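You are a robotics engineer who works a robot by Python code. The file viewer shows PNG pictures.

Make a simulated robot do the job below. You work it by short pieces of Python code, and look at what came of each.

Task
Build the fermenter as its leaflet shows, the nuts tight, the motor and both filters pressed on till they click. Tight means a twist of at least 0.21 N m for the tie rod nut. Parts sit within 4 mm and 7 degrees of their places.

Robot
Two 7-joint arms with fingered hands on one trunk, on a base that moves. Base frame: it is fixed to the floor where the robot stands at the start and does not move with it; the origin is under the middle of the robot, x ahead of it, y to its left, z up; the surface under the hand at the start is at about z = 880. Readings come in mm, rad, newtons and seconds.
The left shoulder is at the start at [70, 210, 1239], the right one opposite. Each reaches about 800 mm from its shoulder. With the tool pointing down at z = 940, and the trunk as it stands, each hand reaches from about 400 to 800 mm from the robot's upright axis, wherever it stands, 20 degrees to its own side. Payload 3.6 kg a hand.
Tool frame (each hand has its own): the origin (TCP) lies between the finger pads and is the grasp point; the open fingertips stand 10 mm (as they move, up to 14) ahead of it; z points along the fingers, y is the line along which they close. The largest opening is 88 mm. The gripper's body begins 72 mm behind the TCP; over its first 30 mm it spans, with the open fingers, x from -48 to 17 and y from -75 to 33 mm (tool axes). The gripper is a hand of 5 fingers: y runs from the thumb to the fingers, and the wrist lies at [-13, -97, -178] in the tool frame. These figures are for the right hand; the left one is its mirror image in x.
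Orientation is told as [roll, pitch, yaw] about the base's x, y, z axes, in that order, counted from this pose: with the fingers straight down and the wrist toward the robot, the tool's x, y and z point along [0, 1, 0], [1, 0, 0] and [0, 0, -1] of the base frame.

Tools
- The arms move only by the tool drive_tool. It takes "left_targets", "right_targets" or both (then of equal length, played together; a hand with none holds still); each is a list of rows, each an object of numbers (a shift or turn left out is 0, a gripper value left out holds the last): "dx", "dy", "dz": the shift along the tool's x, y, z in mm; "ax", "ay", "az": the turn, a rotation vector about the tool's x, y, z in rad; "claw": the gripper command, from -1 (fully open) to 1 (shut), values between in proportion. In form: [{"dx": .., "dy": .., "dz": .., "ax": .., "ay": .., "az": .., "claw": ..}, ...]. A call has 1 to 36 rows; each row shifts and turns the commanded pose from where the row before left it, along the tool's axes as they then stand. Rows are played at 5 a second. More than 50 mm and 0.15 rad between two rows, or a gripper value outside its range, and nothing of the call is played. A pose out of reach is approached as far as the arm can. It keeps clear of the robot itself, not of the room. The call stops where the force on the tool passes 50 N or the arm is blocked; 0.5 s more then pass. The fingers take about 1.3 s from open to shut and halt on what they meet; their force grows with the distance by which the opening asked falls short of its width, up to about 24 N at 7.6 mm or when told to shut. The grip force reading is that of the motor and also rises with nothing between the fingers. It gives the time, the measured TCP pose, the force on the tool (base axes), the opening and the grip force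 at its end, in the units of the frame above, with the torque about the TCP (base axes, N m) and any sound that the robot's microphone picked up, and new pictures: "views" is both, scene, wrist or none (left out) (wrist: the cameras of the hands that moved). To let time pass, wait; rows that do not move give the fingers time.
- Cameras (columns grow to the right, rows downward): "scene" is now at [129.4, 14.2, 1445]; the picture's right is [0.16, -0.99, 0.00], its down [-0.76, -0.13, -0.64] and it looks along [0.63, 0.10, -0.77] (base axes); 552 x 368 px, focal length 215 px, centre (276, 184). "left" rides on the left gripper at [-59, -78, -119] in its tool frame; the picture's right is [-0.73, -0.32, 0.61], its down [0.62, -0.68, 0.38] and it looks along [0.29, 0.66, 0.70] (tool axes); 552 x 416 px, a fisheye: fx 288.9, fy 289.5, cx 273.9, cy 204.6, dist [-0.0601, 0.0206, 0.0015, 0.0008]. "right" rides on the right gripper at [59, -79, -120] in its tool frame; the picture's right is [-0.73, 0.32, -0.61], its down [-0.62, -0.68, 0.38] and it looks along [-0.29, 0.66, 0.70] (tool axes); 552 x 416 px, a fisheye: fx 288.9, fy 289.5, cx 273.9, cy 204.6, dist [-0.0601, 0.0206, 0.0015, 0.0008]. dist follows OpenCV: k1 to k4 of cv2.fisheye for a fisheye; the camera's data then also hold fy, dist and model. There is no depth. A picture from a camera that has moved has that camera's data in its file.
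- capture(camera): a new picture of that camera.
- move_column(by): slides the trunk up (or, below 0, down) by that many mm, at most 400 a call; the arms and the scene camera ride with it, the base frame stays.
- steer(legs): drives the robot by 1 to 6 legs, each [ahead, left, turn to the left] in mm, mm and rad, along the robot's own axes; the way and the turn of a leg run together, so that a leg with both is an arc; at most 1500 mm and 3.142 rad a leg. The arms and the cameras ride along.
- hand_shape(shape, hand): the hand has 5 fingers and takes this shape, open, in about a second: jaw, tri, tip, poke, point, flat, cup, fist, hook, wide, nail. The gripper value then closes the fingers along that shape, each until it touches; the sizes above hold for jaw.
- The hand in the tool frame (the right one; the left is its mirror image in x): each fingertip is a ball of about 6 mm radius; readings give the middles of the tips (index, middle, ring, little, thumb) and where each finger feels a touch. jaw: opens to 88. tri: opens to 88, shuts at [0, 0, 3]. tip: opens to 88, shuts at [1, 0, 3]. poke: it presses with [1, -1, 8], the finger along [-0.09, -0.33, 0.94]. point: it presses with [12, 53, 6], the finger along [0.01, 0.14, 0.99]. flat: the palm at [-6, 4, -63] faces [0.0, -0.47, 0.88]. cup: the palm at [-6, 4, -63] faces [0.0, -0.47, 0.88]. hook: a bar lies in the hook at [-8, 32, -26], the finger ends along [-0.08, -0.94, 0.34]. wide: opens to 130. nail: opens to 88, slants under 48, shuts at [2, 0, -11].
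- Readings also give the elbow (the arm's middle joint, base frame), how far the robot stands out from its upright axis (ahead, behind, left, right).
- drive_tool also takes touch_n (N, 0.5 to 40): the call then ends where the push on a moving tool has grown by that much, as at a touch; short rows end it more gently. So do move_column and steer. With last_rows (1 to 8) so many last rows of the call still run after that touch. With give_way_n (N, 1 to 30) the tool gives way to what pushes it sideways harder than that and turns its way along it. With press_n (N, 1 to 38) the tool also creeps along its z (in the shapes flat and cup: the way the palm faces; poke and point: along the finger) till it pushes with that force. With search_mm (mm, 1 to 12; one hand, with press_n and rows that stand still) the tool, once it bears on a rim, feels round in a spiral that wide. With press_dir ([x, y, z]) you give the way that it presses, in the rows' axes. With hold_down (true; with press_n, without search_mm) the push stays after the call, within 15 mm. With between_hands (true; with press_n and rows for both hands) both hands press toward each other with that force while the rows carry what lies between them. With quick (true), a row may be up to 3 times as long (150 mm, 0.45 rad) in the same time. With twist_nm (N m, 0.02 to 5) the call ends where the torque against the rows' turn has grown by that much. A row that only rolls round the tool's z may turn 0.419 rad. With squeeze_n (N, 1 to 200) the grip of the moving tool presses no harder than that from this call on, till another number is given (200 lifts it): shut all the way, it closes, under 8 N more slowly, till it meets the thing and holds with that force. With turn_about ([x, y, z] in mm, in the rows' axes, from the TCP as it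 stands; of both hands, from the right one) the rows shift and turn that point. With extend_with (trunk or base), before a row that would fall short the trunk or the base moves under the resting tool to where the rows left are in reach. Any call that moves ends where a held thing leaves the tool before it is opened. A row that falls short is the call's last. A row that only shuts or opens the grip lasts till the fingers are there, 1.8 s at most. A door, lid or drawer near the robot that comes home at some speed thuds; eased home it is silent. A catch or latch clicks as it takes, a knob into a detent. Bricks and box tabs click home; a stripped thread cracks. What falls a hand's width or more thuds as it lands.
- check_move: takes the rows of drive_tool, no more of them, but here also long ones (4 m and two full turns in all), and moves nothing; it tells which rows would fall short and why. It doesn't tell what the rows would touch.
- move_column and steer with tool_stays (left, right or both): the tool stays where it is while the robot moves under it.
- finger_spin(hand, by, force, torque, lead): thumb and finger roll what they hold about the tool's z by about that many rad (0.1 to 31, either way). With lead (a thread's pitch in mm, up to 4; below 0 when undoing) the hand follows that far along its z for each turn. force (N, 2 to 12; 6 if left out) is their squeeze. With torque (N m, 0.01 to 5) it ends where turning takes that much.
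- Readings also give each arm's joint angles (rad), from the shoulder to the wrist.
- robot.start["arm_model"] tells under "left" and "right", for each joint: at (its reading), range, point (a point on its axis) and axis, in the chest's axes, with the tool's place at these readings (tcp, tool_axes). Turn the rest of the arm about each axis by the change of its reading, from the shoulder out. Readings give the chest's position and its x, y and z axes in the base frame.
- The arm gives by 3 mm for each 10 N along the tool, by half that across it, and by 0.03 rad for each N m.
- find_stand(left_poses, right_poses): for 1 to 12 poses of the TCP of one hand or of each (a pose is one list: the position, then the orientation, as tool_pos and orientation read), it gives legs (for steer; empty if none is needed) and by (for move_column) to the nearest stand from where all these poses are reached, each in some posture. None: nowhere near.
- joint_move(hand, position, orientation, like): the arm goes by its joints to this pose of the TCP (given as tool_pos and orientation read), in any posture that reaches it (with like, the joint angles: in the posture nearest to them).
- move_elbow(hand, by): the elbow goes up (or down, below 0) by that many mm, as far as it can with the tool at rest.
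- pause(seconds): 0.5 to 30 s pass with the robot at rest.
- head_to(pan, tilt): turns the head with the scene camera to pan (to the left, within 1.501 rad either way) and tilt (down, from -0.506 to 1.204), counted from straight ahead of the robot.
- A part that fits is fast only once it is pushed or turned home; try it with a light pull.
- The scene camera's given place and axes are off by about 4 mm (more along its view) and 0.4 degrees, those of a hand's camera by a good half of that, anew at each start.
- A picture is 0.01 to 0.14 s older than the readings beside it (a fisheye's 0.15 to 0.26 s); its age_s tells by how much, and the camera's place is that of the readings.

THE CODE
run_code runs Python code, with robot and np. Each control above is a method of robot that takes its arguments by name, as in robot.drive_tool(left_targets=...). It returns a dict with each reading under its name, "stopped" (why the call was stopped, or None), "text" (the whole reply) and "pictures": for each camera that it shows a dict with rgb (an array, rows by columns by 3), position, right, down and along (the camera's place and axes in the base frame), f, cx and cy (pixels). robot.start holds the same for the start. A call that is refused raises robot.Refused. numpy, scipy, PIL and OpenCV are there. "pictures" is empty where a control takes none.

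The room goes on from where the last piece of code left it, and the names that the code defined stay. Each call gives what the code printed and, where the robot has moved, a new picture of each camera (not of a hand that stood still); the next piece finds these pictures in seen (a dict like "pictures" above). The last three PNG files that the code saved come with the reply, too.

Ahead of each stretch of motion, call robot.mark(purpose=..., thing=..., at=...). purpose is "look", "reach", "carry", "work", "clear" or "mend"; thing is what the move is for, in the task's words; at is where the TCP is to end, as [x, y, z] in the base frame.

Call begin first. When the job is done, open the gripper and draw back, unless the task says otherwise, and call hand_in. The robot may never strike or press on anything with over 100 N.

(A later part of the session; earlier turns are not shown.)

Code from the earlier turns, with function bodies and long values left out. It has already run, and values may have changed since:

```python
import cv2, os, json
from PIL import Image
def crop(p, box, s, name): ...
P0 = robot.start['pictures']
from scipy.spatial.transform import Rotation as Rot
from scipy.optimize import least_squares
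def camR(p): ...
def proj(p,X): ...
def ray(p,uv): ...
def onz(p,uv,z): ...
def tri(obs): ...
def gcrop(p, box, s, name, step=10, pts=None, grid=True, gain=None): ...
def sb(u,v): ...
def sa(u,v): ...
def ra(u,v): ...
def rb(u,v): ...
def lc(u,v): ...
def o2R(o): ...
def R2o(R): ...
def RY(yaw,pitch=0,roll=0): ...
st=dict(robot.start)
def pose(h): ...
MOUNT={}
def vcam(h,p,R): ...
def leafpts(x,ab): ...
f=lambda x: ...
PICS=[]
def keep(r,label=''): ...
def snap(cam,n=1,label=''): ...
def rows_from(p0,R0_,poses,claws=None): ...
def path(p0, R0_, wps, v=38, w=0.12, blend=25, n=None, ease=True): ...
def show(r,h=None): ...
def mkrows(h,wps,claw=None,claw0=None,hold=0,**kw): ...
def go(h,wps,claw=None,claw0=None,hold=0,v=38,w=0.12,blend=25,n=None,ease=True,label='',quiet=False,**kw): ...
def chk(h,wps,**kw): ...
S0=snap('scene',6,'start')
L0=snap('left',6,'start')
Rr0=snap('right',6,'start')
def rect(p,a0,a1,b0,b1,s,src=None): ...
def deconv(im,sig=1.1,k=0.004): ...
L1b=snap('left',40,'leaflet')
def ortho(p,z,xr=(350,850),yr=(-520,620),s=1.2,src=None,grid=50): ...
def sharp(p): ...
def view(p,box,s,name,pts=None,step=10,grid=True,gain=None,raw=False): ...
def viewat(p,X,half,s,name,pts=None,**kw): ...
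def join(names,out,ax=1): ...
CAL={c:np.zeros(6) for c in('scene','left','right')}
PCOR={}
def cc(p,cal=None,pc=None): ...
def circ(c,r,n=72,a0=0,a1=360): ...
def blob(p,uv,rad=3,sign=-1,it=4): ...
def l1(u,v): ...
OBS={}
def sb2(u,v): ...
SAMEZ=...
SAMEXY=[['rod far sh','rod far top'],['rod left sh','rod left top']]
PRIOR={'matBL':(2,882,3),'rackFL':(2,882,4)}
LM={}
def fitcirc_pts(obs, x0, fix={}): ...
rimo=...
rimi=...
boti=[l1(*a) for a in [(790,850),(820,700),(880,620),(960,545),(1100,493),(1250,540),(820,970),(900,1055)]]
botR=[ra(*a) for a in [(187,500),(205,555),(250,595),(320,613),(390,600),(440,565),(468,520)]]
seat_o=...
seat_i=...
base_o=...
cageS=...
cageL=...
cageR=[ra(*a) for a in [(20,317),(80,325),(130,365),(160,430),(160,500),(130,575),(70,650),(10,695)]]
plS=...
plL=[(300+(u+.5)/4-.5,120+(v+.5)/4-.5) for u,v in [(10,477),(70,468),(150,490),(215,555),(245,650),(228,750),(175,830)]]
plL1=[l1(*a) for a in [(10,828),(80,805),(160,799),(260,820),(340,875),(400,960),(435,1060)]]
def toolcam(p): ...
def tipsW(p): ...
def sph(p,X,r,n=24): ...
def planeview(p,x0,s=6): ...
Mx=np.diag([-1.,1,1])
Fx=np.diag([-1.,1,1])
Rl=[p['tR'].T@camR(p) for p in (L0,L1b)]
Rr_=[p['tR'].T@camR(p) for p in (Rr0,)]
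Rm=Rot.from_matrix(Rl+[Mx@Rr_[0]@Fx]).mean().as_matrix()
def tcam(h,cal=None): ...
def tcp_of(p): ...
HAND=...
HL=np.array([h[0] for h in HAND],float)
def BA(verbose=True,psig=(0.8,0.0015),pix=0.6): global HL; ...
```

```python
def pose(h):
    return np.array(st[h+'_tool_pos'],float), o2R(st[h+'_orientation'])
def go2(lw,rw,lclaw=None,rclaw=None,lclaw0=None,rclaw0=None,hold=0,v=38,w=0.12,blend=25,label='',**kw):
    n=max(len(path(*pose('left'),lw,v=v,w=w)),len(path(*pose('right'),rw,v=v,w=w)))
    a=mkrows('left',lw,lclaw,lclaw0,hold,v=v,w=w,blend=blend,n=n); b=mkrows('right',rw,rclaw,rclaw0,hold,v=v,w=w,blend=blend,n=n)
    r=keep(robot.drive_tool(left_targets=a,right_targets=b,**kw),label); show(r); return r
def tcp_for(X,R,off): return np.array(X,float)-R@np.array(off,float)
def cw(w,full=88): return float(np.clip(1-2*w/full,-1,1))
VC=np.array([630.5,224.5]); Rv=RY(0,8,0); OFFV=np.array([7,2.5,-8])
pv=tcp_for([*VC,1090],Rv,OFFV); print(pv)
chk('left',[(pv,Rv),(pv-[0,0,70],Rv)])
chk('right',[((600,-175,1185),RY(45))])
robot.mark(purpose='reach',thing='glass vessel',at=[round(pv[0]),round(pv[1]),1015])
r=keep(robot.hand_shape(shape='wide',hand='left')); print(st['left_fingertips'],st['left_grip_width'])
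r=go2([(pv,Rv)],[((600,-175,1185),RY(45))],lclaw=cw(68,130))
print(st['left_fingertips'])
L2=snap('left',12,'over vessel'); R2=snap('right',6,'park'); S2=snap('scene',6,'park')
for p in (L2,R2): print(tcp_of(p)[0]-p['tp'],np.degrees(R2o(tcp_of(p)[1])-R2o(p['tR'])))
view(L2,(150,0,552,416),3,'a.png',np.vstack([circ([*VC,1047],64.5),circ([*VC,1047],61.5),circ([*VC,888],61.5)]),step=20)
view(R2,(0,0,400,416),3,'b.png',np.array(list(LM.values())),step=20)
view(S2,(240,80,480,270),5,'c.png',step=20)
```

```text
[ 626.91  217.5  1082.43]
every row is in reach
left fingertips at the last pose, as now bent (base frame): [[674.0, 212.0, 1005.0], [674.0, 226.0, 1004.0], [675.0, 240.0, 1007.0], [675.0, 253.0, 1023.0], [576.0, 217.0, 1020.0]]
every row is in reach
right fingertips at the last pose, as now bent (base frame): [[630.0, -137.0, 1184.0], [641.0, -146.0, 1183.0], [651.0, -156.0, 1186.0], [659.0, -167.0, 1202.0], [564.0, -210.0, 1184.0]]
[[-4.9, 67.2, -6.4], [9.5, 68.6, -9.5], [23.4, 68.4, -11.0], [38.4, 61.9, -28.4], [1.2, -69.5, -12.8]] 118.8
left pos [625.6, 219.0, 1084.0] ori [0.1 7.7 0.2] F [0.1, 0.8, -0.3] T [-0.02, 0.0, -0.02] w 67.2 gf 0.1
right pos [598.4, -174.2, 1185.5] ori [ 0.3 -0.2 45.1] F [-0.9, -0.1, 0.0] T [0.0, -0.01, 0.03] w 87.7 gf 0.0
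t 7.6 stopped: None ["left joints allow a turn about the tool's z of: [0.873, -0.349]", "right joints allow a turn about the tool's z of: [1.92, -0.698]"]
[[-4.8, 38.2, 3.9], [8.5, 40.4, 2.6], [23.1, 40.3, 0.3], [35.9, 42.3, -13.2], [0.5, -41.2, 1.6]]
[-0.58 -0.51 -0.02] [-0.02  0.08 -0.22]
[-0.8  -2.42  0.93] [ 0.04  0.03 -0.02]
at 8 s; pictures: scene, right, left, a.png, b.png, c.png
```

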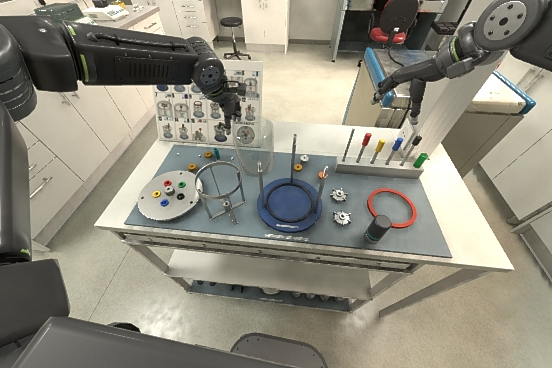

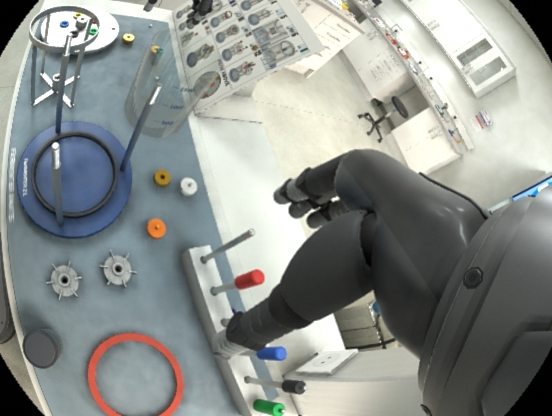

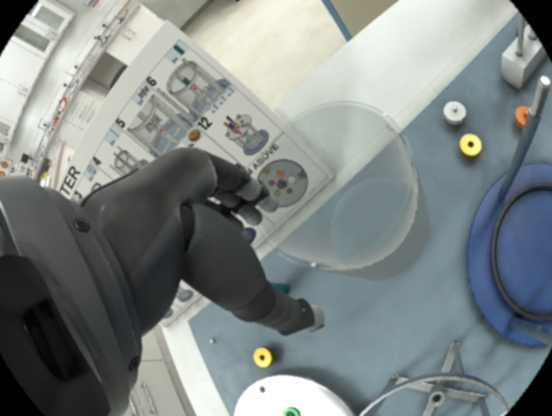

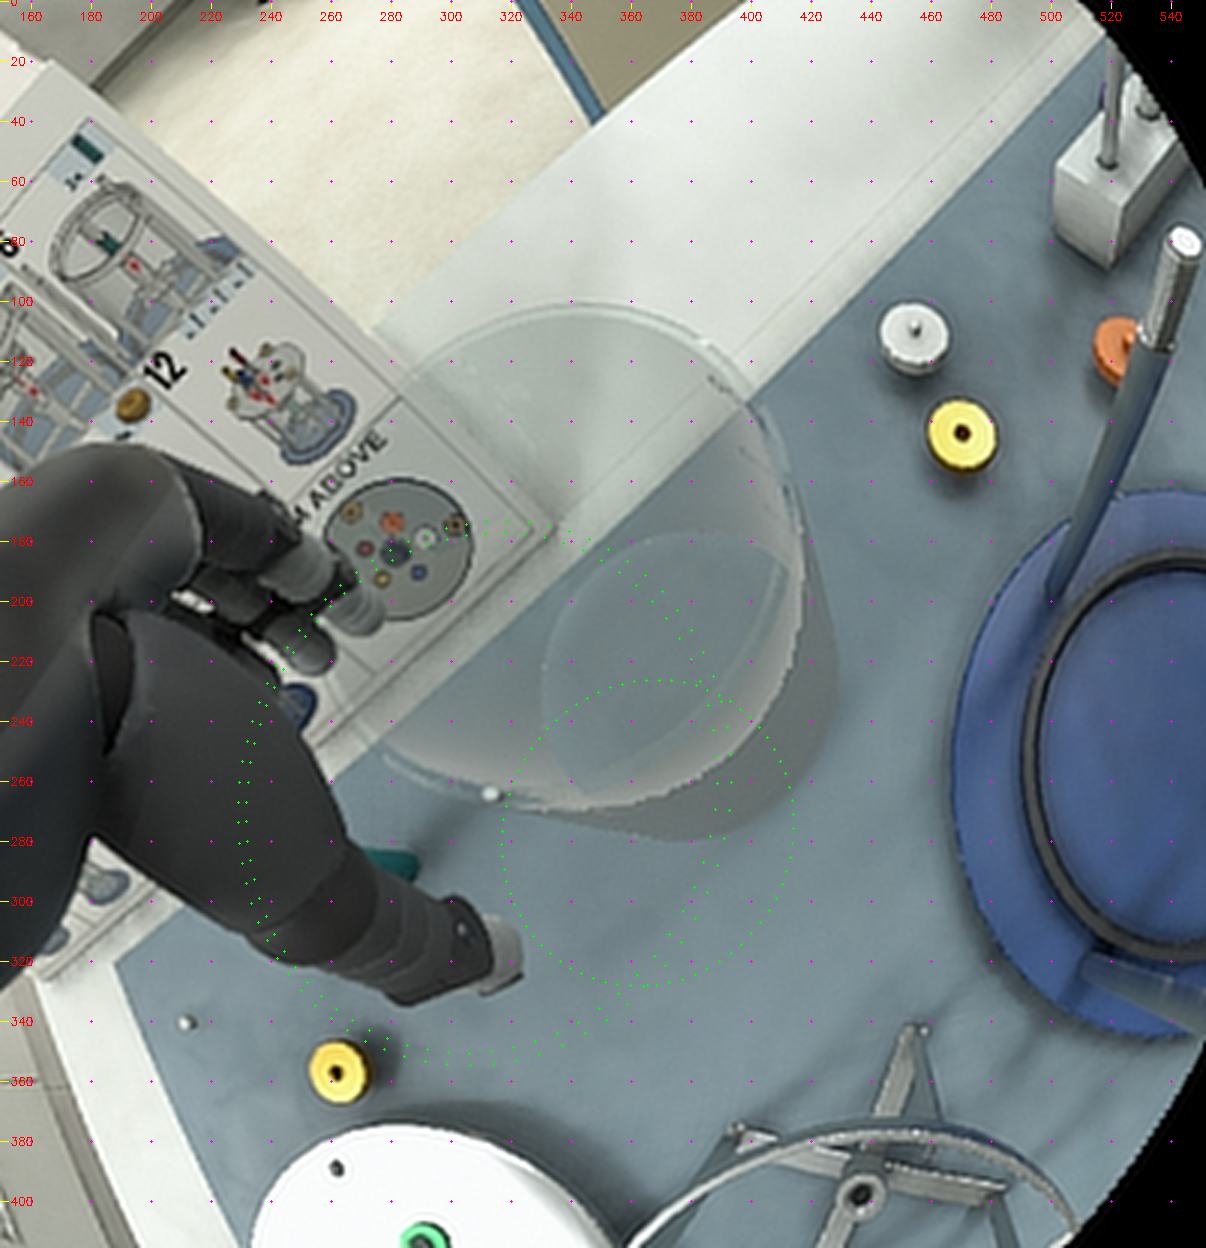

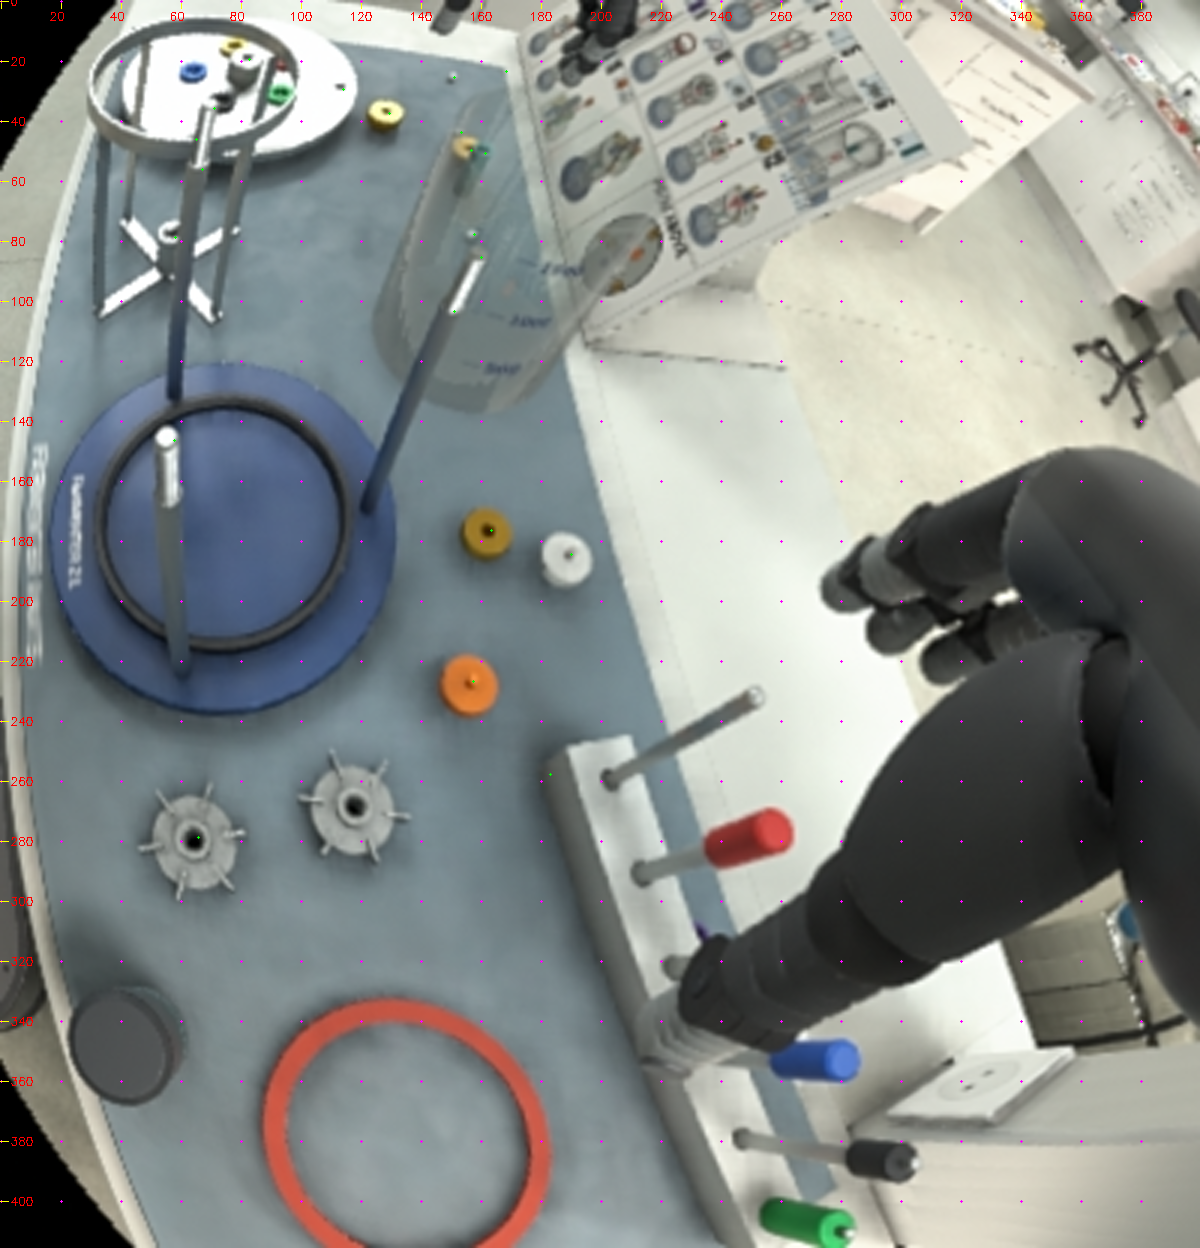

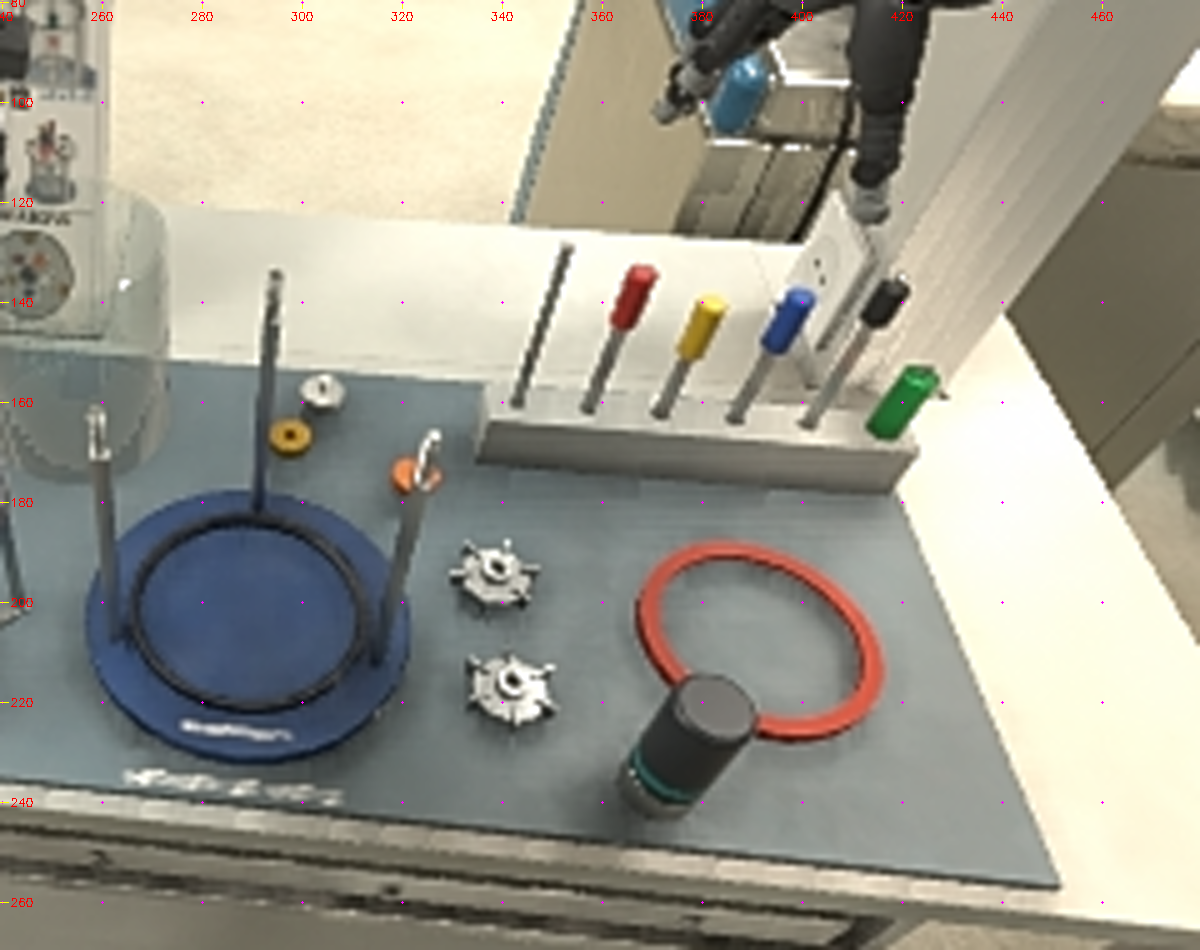

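```python
def pp(x0,y0,s): return lambda u,v:(x0+(u+.5)/s-.5,y0+(v+.5)/s-.5)
a=pp(150,0,3); b=pp(0,0,3); c=pp(240,80,5)
rim2=[a(*q) for q in [(400,378),(470,330),(570,303),(670,322),(745,385),(790,470),(803,560),(790,660),(740,745),(660,795),(560,810),(470,800),(390,765)]]
bot2i=[a(*q) for q in [(543,680),(565,610),(620,555),(690,535),(760,548),(555,760)]]
bot2o=[a(*q) for q in [(838,680),(825,750),(780,810),(700,842)]]
botR2=[b(*q) for q in [(373,325),(390,372),(440,403),(490,412),(530,400)]]
botS2=[c(*q) for q in [(30,470),(80,481),(130,470),(165,435)]]
for z in (1040,1050,1060,1070,1080): print(z,fitcirc_pts([(L2,rim2)],[660,170,z,60],{2:z}))
print(fitcirc_pts([(L2,bot2i)],[660,170,888,60],{2:888}))
print(fitcirc_pts([(L2,bot2o),(R2,botR2),(S2,botS2)],[660,170,884,60],{2:884}))
print(r['text'])
print(os.listdir('pics'))
view(S2,(190,90,300,200),9,'a.png')
view(R2,(110,0,250,150),7,'b.png')
```

```text
1040 (array([ 674.08,  176.71, 1040.  ,   68.5 ]), np.float64(4.222739246322758))
1050 (array([ 667.66,  175.67, 1050.  ,   64.68]), np.float64(4.222739528900702))
1060 (array([ 661.23,  174.62, 1060.  ,   60.85]), np.float64(4.222739270307706))
1070 (array([ 654.81,  173.57, 1070.  ,   57.02]), np.float64(4.2227390028152945))
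1080 (array([ 648.39,  172.53, 1080.  ,   53.2 ]), np.float64(4.222739088849907))
(array([670.95, 177.07, 888.  ,  62.54]), np.float64(0.3124596463003783))
(array([669.28, 177.86, 884.  ,  62.97]), np.float64(1.6400239178240006))
time: 7.6
left_tool_pos: [625.6, 219.0, 1084.0]
left_orientation: [0.001, 0.135, 0.004]
left_force: [0.1, 0.8, -0.3]
left_wrist_torque: [-0.02, 0.0, -0.02]
left_grip_width: 67.2
left_gripper_force: 0.1
left_shape: wide
left_fingertips: [[-4.8, 38.2, 3.9], [8.5, 40.4, 2.6], [23.1, 40.3, 0.3], [35.9, 42.3, -13.2], [0.5, -41.2, 1.6]]
left_joint angles: [-1.049, 2.517, 0.85, 1.478, 1.66, -0.86, 0.82]
left_elbow: [305.1, 372.2, 1354.0]
right_tool_pos: [598.4, -174.2, 1185.5]
right_orientation: [0.005, -0.004, 0.788]
right_force: [-0.9, -0.1, 0.0]
right_wrist_torque: [0.0, -0.01, 0.03]
right_grip_width: 87.7
right_gripper_force: 0.0
right_shape: jaw
right_fingertips: [[4.5, 49.8, 2.4], [-8.6, 50.2, 2.0], [-22.6, 50.2, -0.7], [-35.8, 48.0, -15.4], [-0.4, -49.7, 1.0]]
right_joint angles: [2.058, 0.773, -1.918, 1.466, 2.021, -0.969, -0.178]
right_elbow: [283.4, -405.9, 1342.7]
left joints allow a turn about the tool's z of: [0.873, -0.349]
right joints allow a turn about the tool's z of: [1.92, -0.698]
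trunk travel left (down, up): [-775.0, 165.0]
robot x, y, heading: [0.5, -2.8, 0.004]
stands out: [691.0, 267.0, 451.0, 479.0]
chest position: [3.9, -0.1, 1240.1]
chest axes: [[1.0, 0.0, -0.0033], [0.0, 1.0, 0.0001], [0.0033, -0.0001, 1.0]]
head pan, tilt: [0.164, 0.871]
['001_scene.png', '088_left.png', '021_right.json', '014_left.png', '054_left.png', '065_left.png', '032_left.json', '001_right.png', '104_right.json', '112_right.json', '025_left.png', '016_right.json', '060_left.json', '070_left.json', '070_left.png', '068_left.json', '044_left.png', '101_right.png', '109_scene.png', '080_scene.png', '024_left.png', '074_scene.png', '083_scene.json', '063_left.json', '069_left.png', '100_right.png', '107_scene.json', '091_left.json', '058_left.png', '043_left.json', '009_scene.png', '099_left.png', '048_left.png', '000_scene.png', '034_left.json', '071_left.png', '105_right.png', '062_left.json', '047_left.png', '101_right.json', '097_left.png', '076_scene.json', '000_left.json', '045_left.json', '103_right.png', '003_right.png', '063_left.png', '006_scene.png', '078_scene.json', '018_right.png', '028_left.png', '072_left.png', '001_right.json', '082_scene.png', '000_left.png', '003_left.json', '009_scene.json', '036_left.png', '096_left.json', '110_scene.png', '007_scene.png', '030_left.png', '028_left.json', '106_scene.json', '010_left.json', '112_scene.png', '089_left.json', '090_left.png', '051_left.json', '079_scene.png', '033_scene.png', '019_right.png', '000_scene.json', '039_left.json', '065_left.json', '015_left.png', '043_left.png', '059_left.png', '067_left.png', '093_left.json', '029_left.png', '049_left.png', '044_left.json', '055_left.png', '083_scene.png', '050_left.png', '058_left.json', '013_left.json', '104_right.png', '011_left.png', '021_right.png',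 '112_scene.json', '005_scene.png', '095_left.png', '074_scene.json', '108_scene.json', '062_left.png', '098_left.png', '039_left.png', '073_left.json', '013_left.png', '112_left.json', '049_left.json', '109_scene.json', '016_right.png', '088_left.json', '105_right.json', '102_right.png', '037_left.json', '005_scene.json', '012_left.png', '003_scene.json', '045_left.png', '061_left.json', '107_scene.png', '072_left.json', '031_left.json', '075_scene.json', '003_scene.png', '000_right.png', '023_left.json', '098_left.json', '011_left.json', '025_left.json', '033_right.png', '077_scene.png', '032_left.png', '040_left.png', '073_left.png', '018_right.json', '053_left.png', '111_scene.json', '111_scene.png', '068_left.png', '108_scene.png', '077_scene.json', '112_right.png', '069_left.json', '023_left.png', '057_left.json', '020_right.json', '001_left.png', '080_scene.json', '048_left.json', '047_left.json', '042_left.png', '041_left.json', '034_left.png', '103_right.json', '046_left.json', '099_left.json', '010_left.png', '096_left.png', '006_scene.json', '090_left.json', '079_scene.json', '052_left.png', '052_left.json', '112_left.png', '053_left.json', '029_left.json', '001_left.json', '064_left.png', '040_left.json', '033_right.json', '024_left.json', '035_left.png', '033_left.png', '076_scene.png', '055_left.json', '081_scene.png', '100_right.json', '075_scene.png', '015_left.json', '094_left.png', '026_left.json', '054_left.json', '007_scene.json', '037_left.png', '046_left.png', '019_right.json', '066_left.json', '014_left.json', '017_right.json', '042_left.json', '056_left.json', '081_scene.json', '064_left.json', '057_left.png', '091_left.png', '035_left.json', '008_scene.png', '051_left.png', '030_left.json', '041_left.png', '038_left.json', '092_left.json', '092_left.png',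 '033_left.json', '095_left.json', '078_scene.png', '066_left.png', '110_scene.json', '106_scene.png', '027_left.png', '031_left.png', '071_left.json', '004_scene.json', '033_scene.json', '089_left.png', '093_left.png', '004_scene.png', '038_left.png', '012_left.json', '102_right.json', '050_left.json', '008_scene.json', '036_left.json', '097_left.json', '027_left.json', '059_left.json', '003_right.json', '056_left.png', '067_left.json', '003_left.png', '020_right.png', '026_left.png', '001_scene.json', '094_left.json', '060_left.png', '000_right.json', '082_scene.json', '061_left.png', '017_right.png']
at 8 s; pictures: a.png, b.png
```

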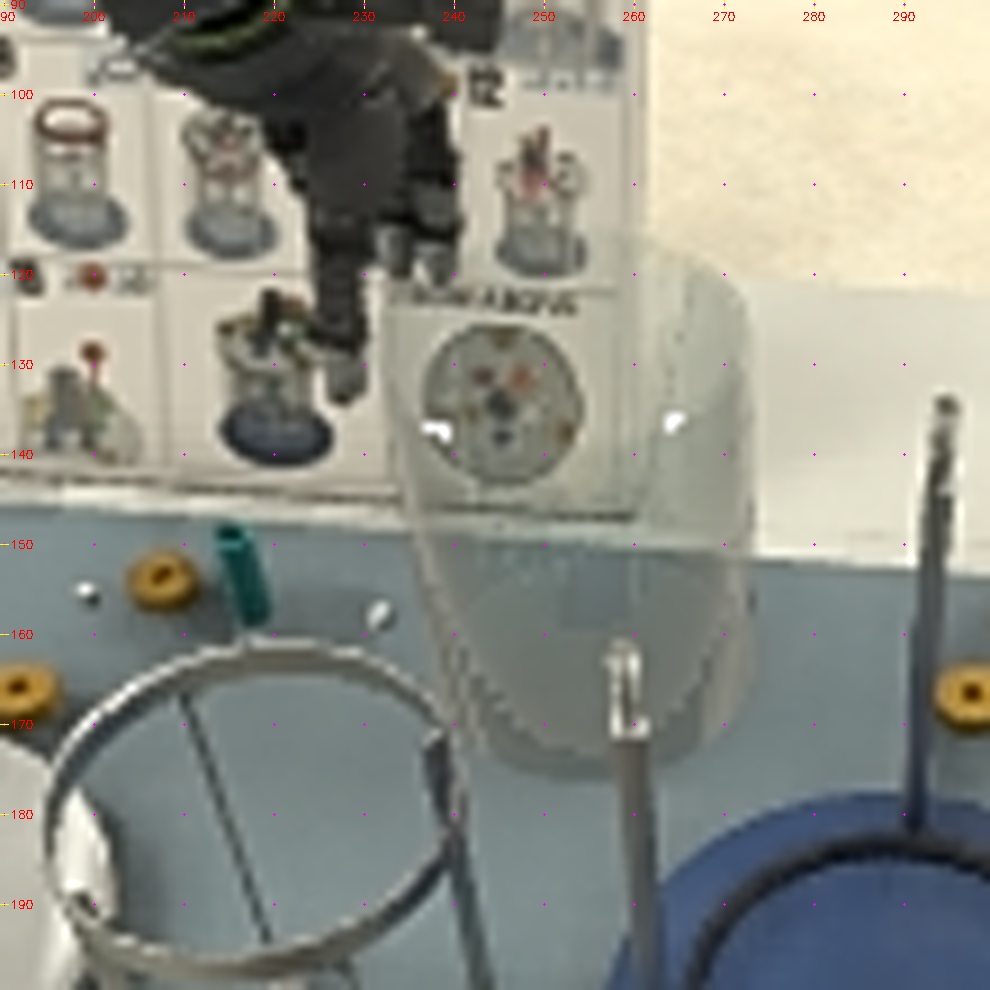

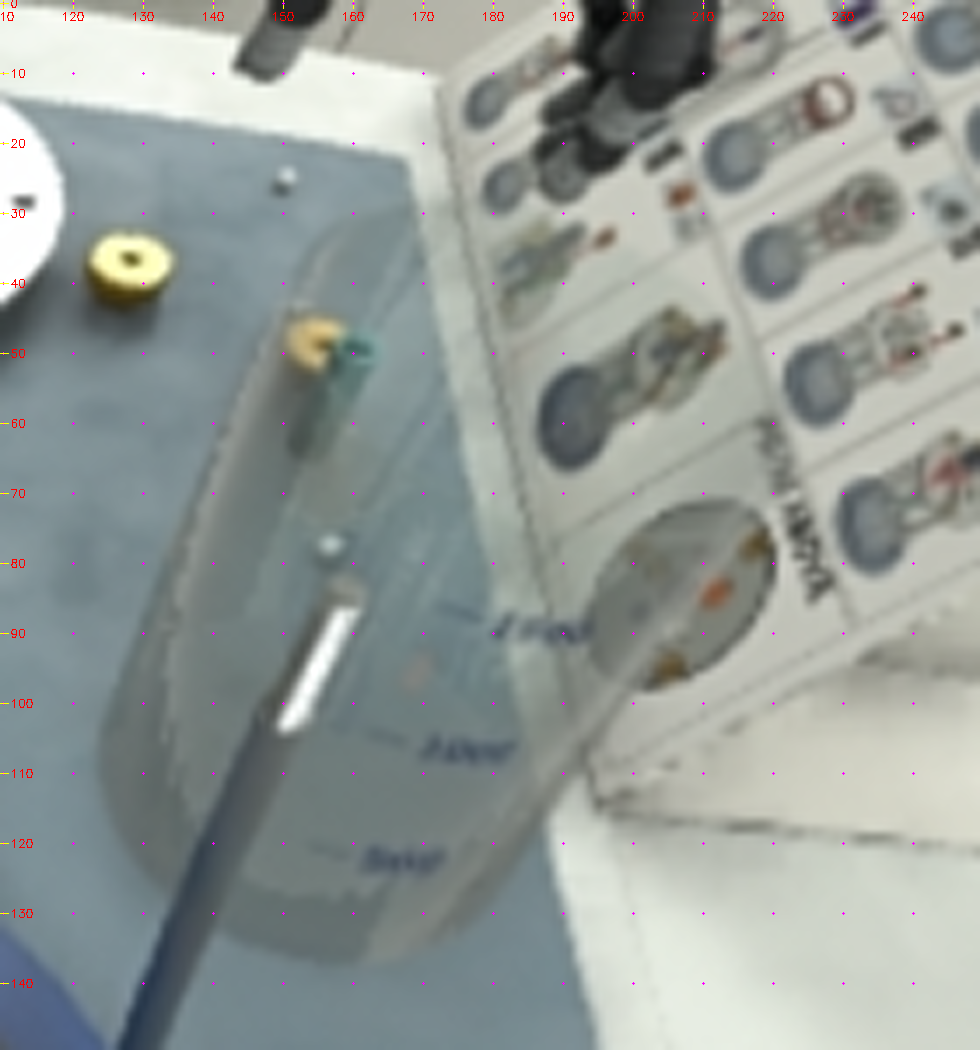

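```python
VC=np.array([670.8,177.])
vp=np.vstack([circ([*VC,1046],64.5),circ([*VC,884],64.5)])
view(L2,(230,80,450,300),4,'a1.png',vp,step=20); view(S2,(210,100,290,190),9,'a2.png',vp); join(['a1.png','a2.png'],'a.png')
AM=robot.start['arm_model']
def fk(h,q,full=False):
    m=AM[h]; Rc=np.eye(3); t=np.zeros(3); pts=[]
    for i in range(7):
        ax=np.array(m['axis'][i]); ax=ax/np.linalg.norm(ax); pt=np.array(m['point'][i])
        pts.append(Rc@pt+t)
        Ri=Rot.from_rotvec(ax*(q[i]-m['at'][i])).as_matrix(); t=Rc@(pt-Ri@pt)+t; Rc=Rc@Ri
    C=np.array(st['chest axes']).T; c0=np.array(st['chest position'])
    p=C@(Rc@np.array(m['tcp'])+t)+c0; R=C@Rc@np.array(m['tool_axes']).T
    return (p,R,np.array(pts)@C.T+c0) if full else (p,R)
def ik(h,p,R,q0,wq=0.5):
    lim=np.array(AM[h]['range']); q0=np.clip(q0,lim[:,0]+1e-3,lim[:,1]-1e-3)
    def f(q):
        a,B=fk(h,q); return np.r_[a-p,200*Rot.from_matrix(B@R.T).as_rotvec(),wq*(q-q0)]
    r=least_squares(f,q0,bounds=(lim[:,0],lim[:,1])); return r.x,np.linalg.norm(r.fun[:3]),np.linalg.norm(r.fun[3:6])/200
for h in('left','right'): print(fk(h,st[h+'_joint angles'])[0],st[h+'_tool_pos'])
q=np.array(robot.start['left_joint angles'])
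for seq in (path(L0['tp'],L0['tR'],[(L1b['tp'],L1b['tR'])]),path(L1b['tp'],L1b['tR'],[(pv,Rv)],n=10)):
    for p,R in seq:
        q,e,ea=ik('left',p,R,q); tips=p+np.array([[-5,60,0],[23,60,0],[38,60,-20],[0,-62,0]])@R.T
        print(p.round(0),q.round(2),round(e,1),round(ea,3),tips[:,2].min().round(0))
    print()
```

```text
[ 623.69  215.76 1085.49] [625.6, 219.0, 1084.0]
[ 596.55 -176.29 1186.82] [598.4, -174.2, 1185.5]
[ 382.  283. 1211.] [ 0.3   2.08  0.12  2.41  1.67 -1.06  0.99] 0.0 0.0 1210.0
[ 411.  287. 1199.] [ 0.14  2.15  0.17  2.39  1.52 -1.    1.16] 0.0 0.0 1195.0
[ 444.  293. 1186.] [-0.05  2.22  0.24  2.34  1.35 -0.98  1.39] 0.0 0.0 1178.0
[ 477.  298. 1172.] [-0.23  2.3   0.3   2.28  1.21 -0.99  1.6 ] 0.0 0.0 1161.0
[ 510.  303. 1158.] [-0.39  2.38  0.35  2.19  1.11 -1.02  1.78] 0.0 0.0 1144.0
[ 544.  308. 1144.] [-0.53  2.47  0.39  2.08  1.05 -1.07  1.93] 0.0 0.0 1127.0
[ 577.  314. 1130.] [-0.67  2.55  0.42  1.95  1.03 -1.11  2.04] 0.0 0.0 1110.0
[ 600.  317. 1121.] [-0.79  2.57  0.5   1.84  1.01 -1.19  2.07] 0.0 0.0 1098.0
[ 612.  319. 1116.] [-0.86  2.57  0.55  1.79  0.99 -1.23  2.08] 0.0 0.0 1092.0

[ 613.  313. 1114.] [-0.85  2.56  0.56  1.78  1.   -1.19  2.03] 0.0 0.0 1092.0
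[ 614.  303. 1110.] [-0.85  2.55  0.57  1.78  1.03 -1.13  1.94] 0.0 0.0 1092.0
[ 616.  291. 1106.] [-0.86  2.54  0.59  1.76  1.08 -1.05  1.82] 0.0 0.0 1092.0
[ 618.  279. 1102.] [-0.86  2.53  0.61  1.73  1.15 -0.98  1.69] 0.0 0.0 1092.0
[ 620.  267. 1099.] [-0.88  2.53  0.63  1.7   1.23 -0.91  1.54] 0.0 0.0 1091.0
[ 621.  254. 1095.] [-0.91  2.52  0.66  1.65  1.33 -0.86  1.37] 0.0 0.0 1091.0
[ 623.  242. 1091.] [-0.94  2.52  0.71  1.6   1.44 -0.83  1.19] 0.0 0.0 1090.0
[ 625.  230. 1087.] [-0.99  2.52  0.76  1.53  1.56 -0.83  1.  ] 0.0 0.0 1082.0
[ 626.  222. 1084.] [-1.03  2.53  0.81  1.48  1.65 -0.84  0.86] 0.0 0.0 1077.0
[ 627.  218. 1082.] [-1.05  2.53  0.83  1.45  1.69 -0.84  0.8 ] 0.0 0.0 1074.0
at 8 s; pictures: a.png
```

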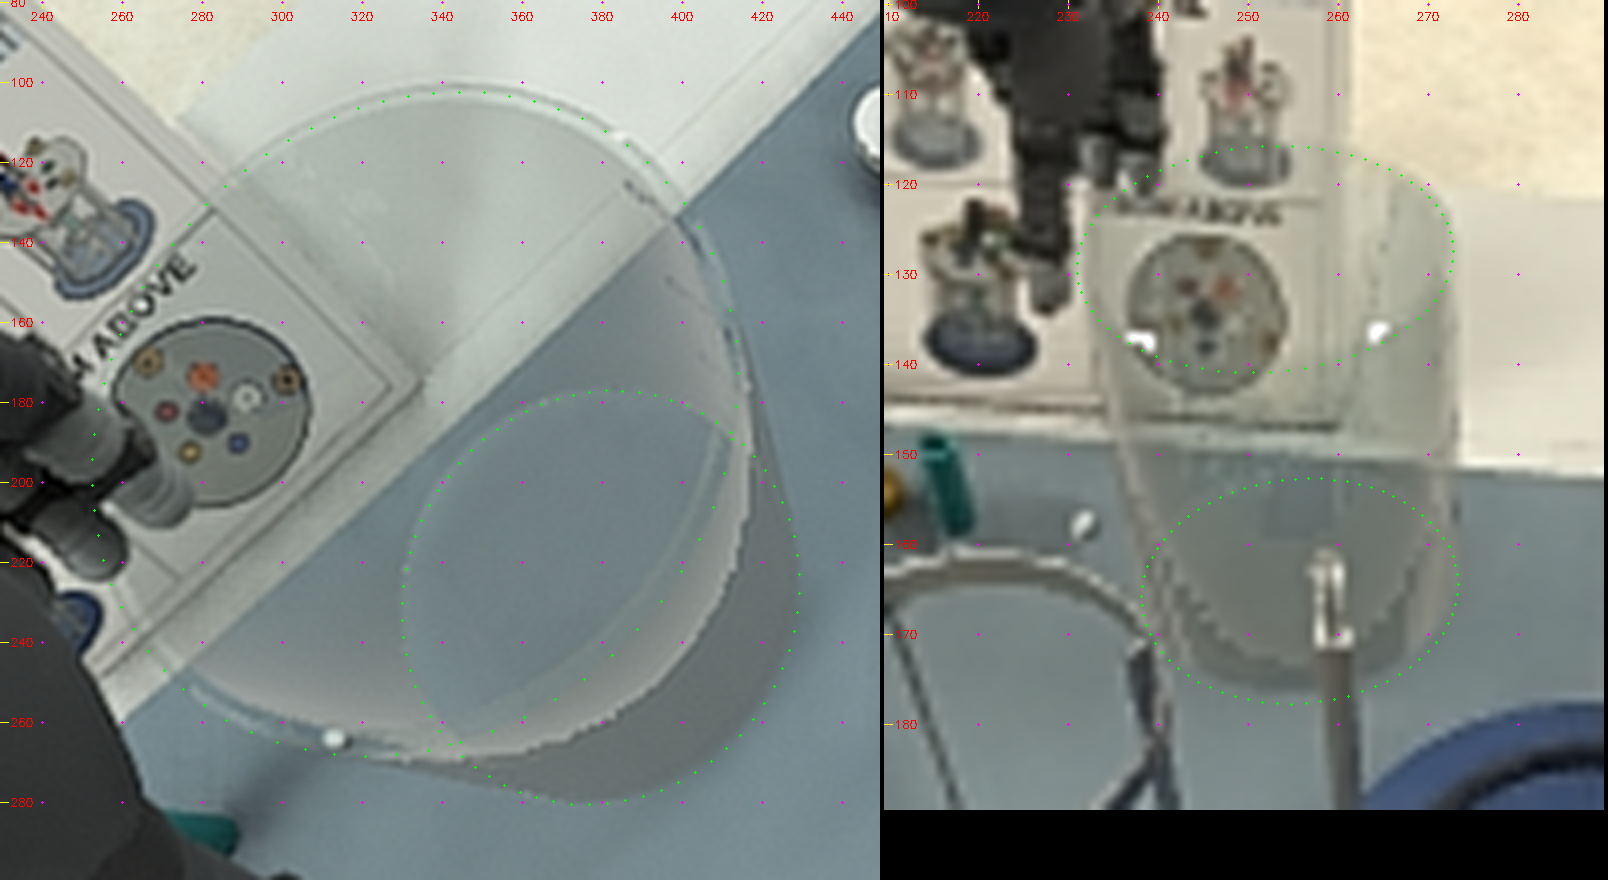

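```python
def addobs(p,names,sign=-1,rad=3):
    for k in names:
        uv=proj(cc(p),LM[k])[0]; b=blob(p,uv,rad,sign); OBS[k].append((p,b)); print(k,np.round(np.array(b)-uv,1),end='; ')
    print()
addobs(L2,['nut1','nut3','hole far','cage hub'],-1,4); addobs(L2,['dot1','dot3'],1,3.5)
addobs(R2,['nut1','nut3','imp2','hole far','plate hub'],-1,3.5); addobs(R2,['dot1','dot3'],1,3)
a=pp(150,0,3); b=pp(0,0,3); c=pp(240,80,5)
OBS['rod far top']+=[(L2,a(1184,241)),(R2,b(479,254))]
OBS['rod right top']+=[(R2,b(167,438)),(S2,c(433,435))]
OBS['rod left top']+=[(R2,b(209,103))]
OBS['white']+=[(L2,a(916,328)),(R2,b(570,553))]
OBS['orange']+=[(R2,b(472,680))]
OBS['rackFL']+=[(L2,a(1109,267)),(R2,b(546,773))]
OBS['imp1']=[(S2,blob(S2,c(499,568),2.5)),(R2,blob(R2,b(355,805),4)),(L0,blob(L0,lc(741,248),3))]; SAMEZ.append(['imp1','imp2'])
OBS['shaft top']=[(S2,c(567,246)),(R2,b(756,695))]
OBS['shaft hole']=[(S2,c(517,403)),(R2,b(609,779)),(L2,a(1107,162))]
OBS['red top']=[(S2,c(644,271)),(R2,b(774,829))]
OBS['red hole']=[(S2,c(588,410)),(R2,b(640,874)),(L2,a(1149,112))]
OBS['blue top']=[(S2,c(802,294)),(R2,b(843,1060))]
OBS['blue hole']=[(S2,c(735,420))]; del OBS['blue hole']
OBS['black top']=[(S2,c(897,281)),(R2,b(909,1163))]
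OBS['black hole']=[(S2,c(807,425)),(R2,b(741,1138))]
OBS['green top']=[(S2,c(925,369)),(R2,b(844,1231))]
OBS['motor top']=[(S2,c(716,710)),(R2,b(121,1046)),(Rr0,rb(1105,873))]
OBS['rackFLtop']=[(S2,c(488,420)),(R2,b(567,747)),(L2,a(1127,213)),(Rr0,rb(1040,200))]
OBS['rackBLtop']=[(R2,b(630,736)),(L2,a(1056,168)),(Rr0,rb(1070,138))]; SAMEZ.append(['rackFLtop','rackBLtop','shaft hole','red hole','black hole'])
SAMEXY.append(['rackFL','rackFLtop'])
S2['label']='park'
BA()
print(tri([(cc(R2),b(701,930)),(cc(L2),a(1103,90))]))
rim2o=[a(*q) for q in [(400,378),(470,330),(570,303),(670,322),(745,385),(790,470),(470,800),(390,765)]]
for z in (1044,1048): print(z,fitcirc_pts([(L2,rim2o)],[660,170,z,60],{2:z}))
print(fitcirc_pts([(L2,bot2i)],[660,170,888,60],{2:888}))
pv=tcp_for([*VC,1090],Rv,OFFV); chk('left',[(pv,Rv),(pv-[0,0,68],Rv)])
```

```text
nut1 [0.9 0. ]; nut3 [ 1.1 -0.3]; hole far [ 0.9 -0.2]; cage hub [0.8 0.4]; 
dot1 [ 1.  -0.2]; dot3 [1.5 0. ]; 
nut1 [-1.   0.3]; nut3 [-1.  -0.4]; imp2 [-1.2  1.5]; hole far [-0.8 -0.9]; plate hub [-0.8 -0.7]; 
dot1 [-0.5 -1. ]; dot3 [-1.1 -0.6]; 
cost 51.495311806166484 389
scene [ 3.12 -0.66 -2.66] [-0.36 -0.15 -0.14]
left [-0.66  0.73 -7.88] [ 0.04  0.48 -0.08]
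right [ 0.2  -1.21 -0.24] [ 0.04  0.17 -0.08]
hand rms 0.4468133778513677 0.3637015074469029 [[5.7, 49.1, 2.8], [-8.8, 49.9, 3.2], [-22.7, 50.0, -0.1], [0.1, -51.0, 1.3]]
3 scene rms 0.35   [('rod left top', [0.0, -1.6])]
5 right rms 0.22 [-0.3   0.02 -0.96] [ 0.02 -0.05 -0.  ] []
4 left rms 0.27 [ 0.19  0.56 -0.45] [-0.    0.05  0.06] []
9 left rms 0.55 [-0.39 -0.18  0.16] [-0.01 -0.07 -0.05] [('rackFLtop', [-2.0, -1.5])]
10 right rms 0.41 [-0.    0.11  0.97] [-0.02  0.03 -0.  ] [('rackFL', [-1.9, -1.6])]
7 left rms 0.19 [ 0.88 -0.15 -0.27] [ 0.02  0.08 -0.02] []
11 scene rms 0.21 [0.02 0.07 0.1 ] [-0.01 -0.01  0.01] []
{'nut1': [666.5, 23.4, 903.2], 'nut2': [679.1, 361.6, 903.2], 'nut3': [607.1, 393.3, 903.2], 'teal': [678.0, 323.4, 931.0], 'cage hub': [462.5, 216.2, 918.2], 'plate hub': [481.4, 407.7, 928.2], 'imp2': [486.9, -126.1, 905.0], 'dot1': [668.0, 479.4, 895.6], 'dot2': [673.2, 394.5, 895.6], 'dot3': [680.7, 269.4, 895.6], 'rod far sh': [596.8, 37.7, 1060.5], 'rod left sh': [480.5, 109.1, 1060.5], 'rod left top': [480.6, 109.1, 1092.7], 'rod right top': [489.7, -47.1, 1092.7], 'rod far top': [596.8, 37.7, 1092.4], 'white': [710.4, 4.8, 911.0], 'orange': [639.2, -64.5, 911.0], 'rackFL': [675.8, -108.4, 889.4], 'hole far': [564.8, 412.4, 907.8], 'hole right': [457.6, 328.1, 907.8], 'matBL': [726.3, 529.7, 884.2], 'imp1': [569.1, -118.8, 905.0], 'shaft top': [694.4, -126.6, 1060.1], 'shaft hole': [694.2, -127.1, 930.1], 'red top': [694.8, -175.3, 1047.3], 'red hole': [696.7, -175.7, 930.1], 'blue top': [700.2, -270.8, 1038.0], 'black top': [705.9, -320.7, 1049.6], 'black hole': [704.9, -319.6, 930.1], 'green top': [707.3, -367.3, 986.5], 'motor top': [442.7, -207.6, 974.0], 'rackFLtop': [675.3, -108.1, 929.9], 'rackBLtop': [710.7, -106.3, 930.0]}
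(array([ 740.66, -211.43,  896.28]), [[0.1, -0.0], [0.1, 0.1]])
1044 (array([ 674.63,  177.86, 1044.  ,   66.16]), np.float64(0.6848671884371375))
1048 (array([ 672.  ,  177.42, 1048.  ,   64.65]), np.float64(0.6848672220820091))
(array([671.44, 177.63, 888.  ,  62.62]), np.float64(0.31324590473192815))
left hand would fall short: row 2, 3, 4, 5 (row 2: joint 1, 2 at its end (1 is at the shoulder); short by 23.0 mm and 0.0 rad; another posture of the arm reaches the last pose; with extend_with the robot looks for a place from which the rows are in reach)
left fingertips at the last pose, as now bent (base frame): [[704.0, 163.0, 1005.0], [705.0, 177.0, 1006.0], [707.0, 191.0, 1009.0], [710.0, 204.0, 1021.0], [625.0, 168.0, 1019.0]]
at 8 s; pictures: scene
```

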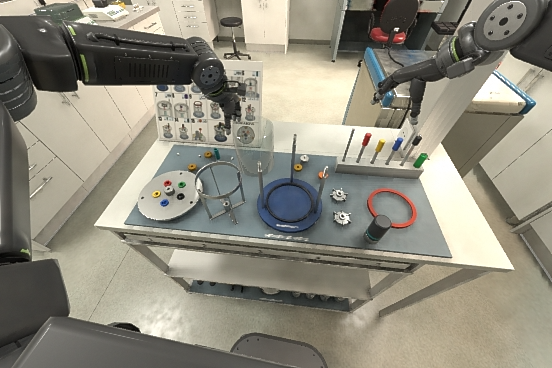

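```python
VC=np.array([671.5,177.5]); pv=tcp_for([*VC,1090],Rv,OFFV)
qn=np.array(st['left_joint angles']); qf=qn.copy(); qf[0]+=np.pi; qf[1]=np.pi-qf[1]; qf[2]-=np.pi
print(fk('left',qf)[0])
def jline(qa,qb,n=11):
    pa,pb=fk('left',qa)[0],fk('left',qb)[0]; out=[]
    for t in np.linspace(0,1,n):
        p,R,J=fk('left',qa+(qb-qa)*t,True); s=np.clip((p-pa)@(pb-pa)/((pb-pa)@(pb-pa)),0,1); out.append((p.round(0),round(np.linalg.norm(p-pa-s*(pb-pa))),np.degrees(R2o(R)).round(0),J[3].round(0)))
    return out
qe,e,ea=ik('left',pv+[0,0,70],Rv,qf); print(qe,e,ea)
for ps in [None,(560,330,1170),(520,400,1190),(470,430,1200)]:
    qa=qn if ps is None else ik('left',np.array(ps),Rv,qn)[0]
    print(ps,qa)
    for o in jline(qa,qe,7): print('   ',*o)
```

```text
[ 623.68  215.84 1085.43]
[ 2.06  0.42 -2.16  1.14  1.83 -1.03  0.65] 0.0011522435176280043 7.969672878130394e-06
None [-1.05  2.52  0.85  1.48  1.66 -0.86  0.82]
    [ 624.  216. 1085.] 0 [0. 8. 0.] [ 308.  370. 1354.]
    [ 571.  497. 1174.] 299 [-1. -0. 30.] [ 187.  457. 1383.]
    [ 469.  618. 1108.] 432 [-15.   8.  48.] [ 101.  507. 1312.]
    [481. 551. 985.] 378 [-29.  23.  44.] [ 115.  512. 1210.]
    [568. 375. 956.] 213 [-38.  28.  23.] [ 212.  474. 1169.]
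    [ 631.  220. 1023.] 63 [-28.  21.   5.] [ 311.  402. 1231.]
    [ 668.  171. 1152.] 0 [-0.  8.  0.] [ 335.  313. 1362.]
(560, 330, 1170) [-0.78  2.16  0.85  1.62  1.72 -1.09  0.54]
    [ 560.  330. 1170.] 0 [0. 8. 0.] [ 218.  452. 1360.]
    [ 505.  495. 1161.] 174 [-10.   7.  23.] [ 128.  499. 1327.]
    [ 476.  527. 1072.] 236 [-25.  15.  30.] [ 100.  516. 1243.]
    [520. 433. 996.] 206 [-39.  24.  22.] [ 151.  499. 1172.]
    [583. 286. 993.] 172 [-41.  25.   6.] [ 245.  453. 1168.]
    [ 627.  181. 1045.] 113 [-27.  20.  -2.] [ 323.  388. 1241.]
    [ 668.  171. 1152.] 0 [-0.  8.  0.] [ 335.  313. 1362.]
(520, 400, 1190) [-0.69  1.94  0.89  1.64  1.69 -1.23  0.37]
    [ 520.  400. 1190.] 0 [0. 8. 0.] [ 170.  487. 1331.]
    [ 476.  501. 1142.] 120 [-13.  10.  17.] [ 109.  512. 1280.]
    [ 478.  489. 1055.] 168 [-30.  17.  20.] [ 110.  512. 1203.]
    [ 532.  382. 1000.] 185 [-41.  22.  11.] [ 173.  486. 1153.]
    [ 586.  247. 1007.] 161 [-41.  23.  -1.] [ 263.  439. 1167.]
    [ 624.  163. 1054.] 108 [-25.  19.  -6.] [ 329.  378. 1246.]
    [ 668.  171. 1152.] 0 [-0.  8.  0.] [ 335.  313. 1362.]
(470, 430, 1200) [-0.65  1.74  1.02  1.75  1.61 -1.41  0.33]
    [ 470.  430. 1200.] 0 [-0.  8.  0.] [ 130.  507. 1292.]
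    [ 452.  482. 1133.] 87 [-16.  11.  12.] [  97.  516. 1234.]
    [ 478.  442. 1055.] 145 [-33.  17.  11.] [ 120.  505. 1168.]
    [ 535.  329. 1017.] 164 [-44.  21.   1.] [ 192.  473. 1136.]
    [ 582.  205. 1026.] 145 [-41.  21.  -8.] [ 277.  425. 1164.]
    [ 618.  141. 1062.] 108 [-25.  19.  -9.] [ 334.  370. 1248.]
    [ 668.  171. 1152.] 0 [-0.  8.  0.] [ 335.  313. 1362.]
at 8 s; pictures: none, as the robot has not moved
```

```python
robot.mark(purpose='mend',thing='glass vessel (it has shifted; other arm posture to reach it)',at=[round(pv[0]),round(pv[1]),1185])
r=go('left',[((590,270,1170),RY(0,10)),((490,425,1215),RY(0,15))],v=45)
print(st['left_joint angles'],st['left_elbow'])
pe=np.array([pv[0],pv[1],1185.]); qe,e,ea=ik('left',pe,Rv,qe); print(qe,e)
try:
    r=keep(robot.joint_move(hand='left',position=pe.tolist(),orientation=R2o(Rv).tolist(),like=qe.tolist())); show(r,'left'); print(st['left_joint angles'],st['left_elbow'])
except robot.Refused as ex: print('refused',ex)
```

```text
left pos [491.0, 426.2, 1214.0] ori [-0.4 15.1 -0.5] F [-0.4, 0.4, 0.7] T [-0.01, 0.0, -0.01] w 67.2 gf 0.0
t 9.9 stopped: None ["left joints allow a turn about the tool's z of: [0.698, -1.047]"]
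[-0.358, 2.082, 0.463, 1.548, 1.976, -1.253, 0.208] [152.0, 473.2, 1381.6]
[ 2.09  0.4  -2.13  1.07  1.87 -1.1   0.59] 0.00022758304352307187
left pos [668.9, 170.1, 1185.1] ori [-0.1  8.1 -0.1] F [-0.6, -0.3, -0.4] T [0.02, 0.02, 0.01] w 67.2 gf 0.1
t 14.0 stopped: None []
[2.056, 0.431, -2.037, 1.091, 1.787, -1.143, 0.616] [332.6, 312.6, 1366.7]
at 14 s; pictures: scene, left
```

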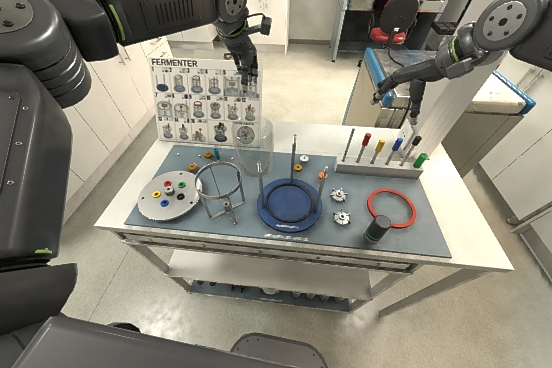

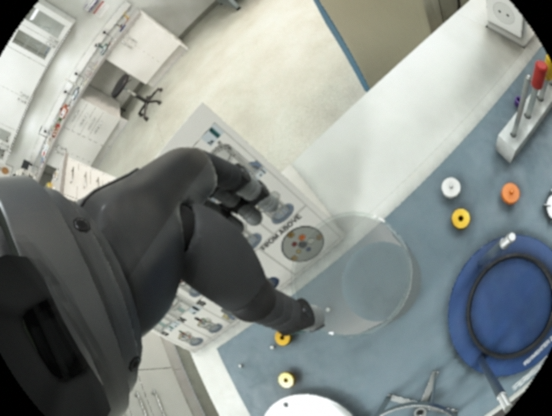

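```python
L3=snap('left',12,'over vessel 2'); print(tcp_of(L3)[0]-L3['tp'])
addobs(L3,['nut1','nut3','nut2'],-1,3); addobs(L3,['dot1'],1,3)
vp=np.vstack([circ([*VC,1047.5],64.5),circ([*VC,884],64.5)])
view(L3,(270,190,440,360),6,'a.png',vp,step=20)
view(L3,(440,40,552,240),6,'b.png',np.array(list(LM.values())),step=20)
```

```text
[-0.95  0.88  0.07]
nut1 [-1.6  1.1]; nut3 [-1.4  0.4]; nut2 [-1.1  0.3]; 
dot1 [-1.5  0.1];
at 14 s; pictures: a.png, b.png
```

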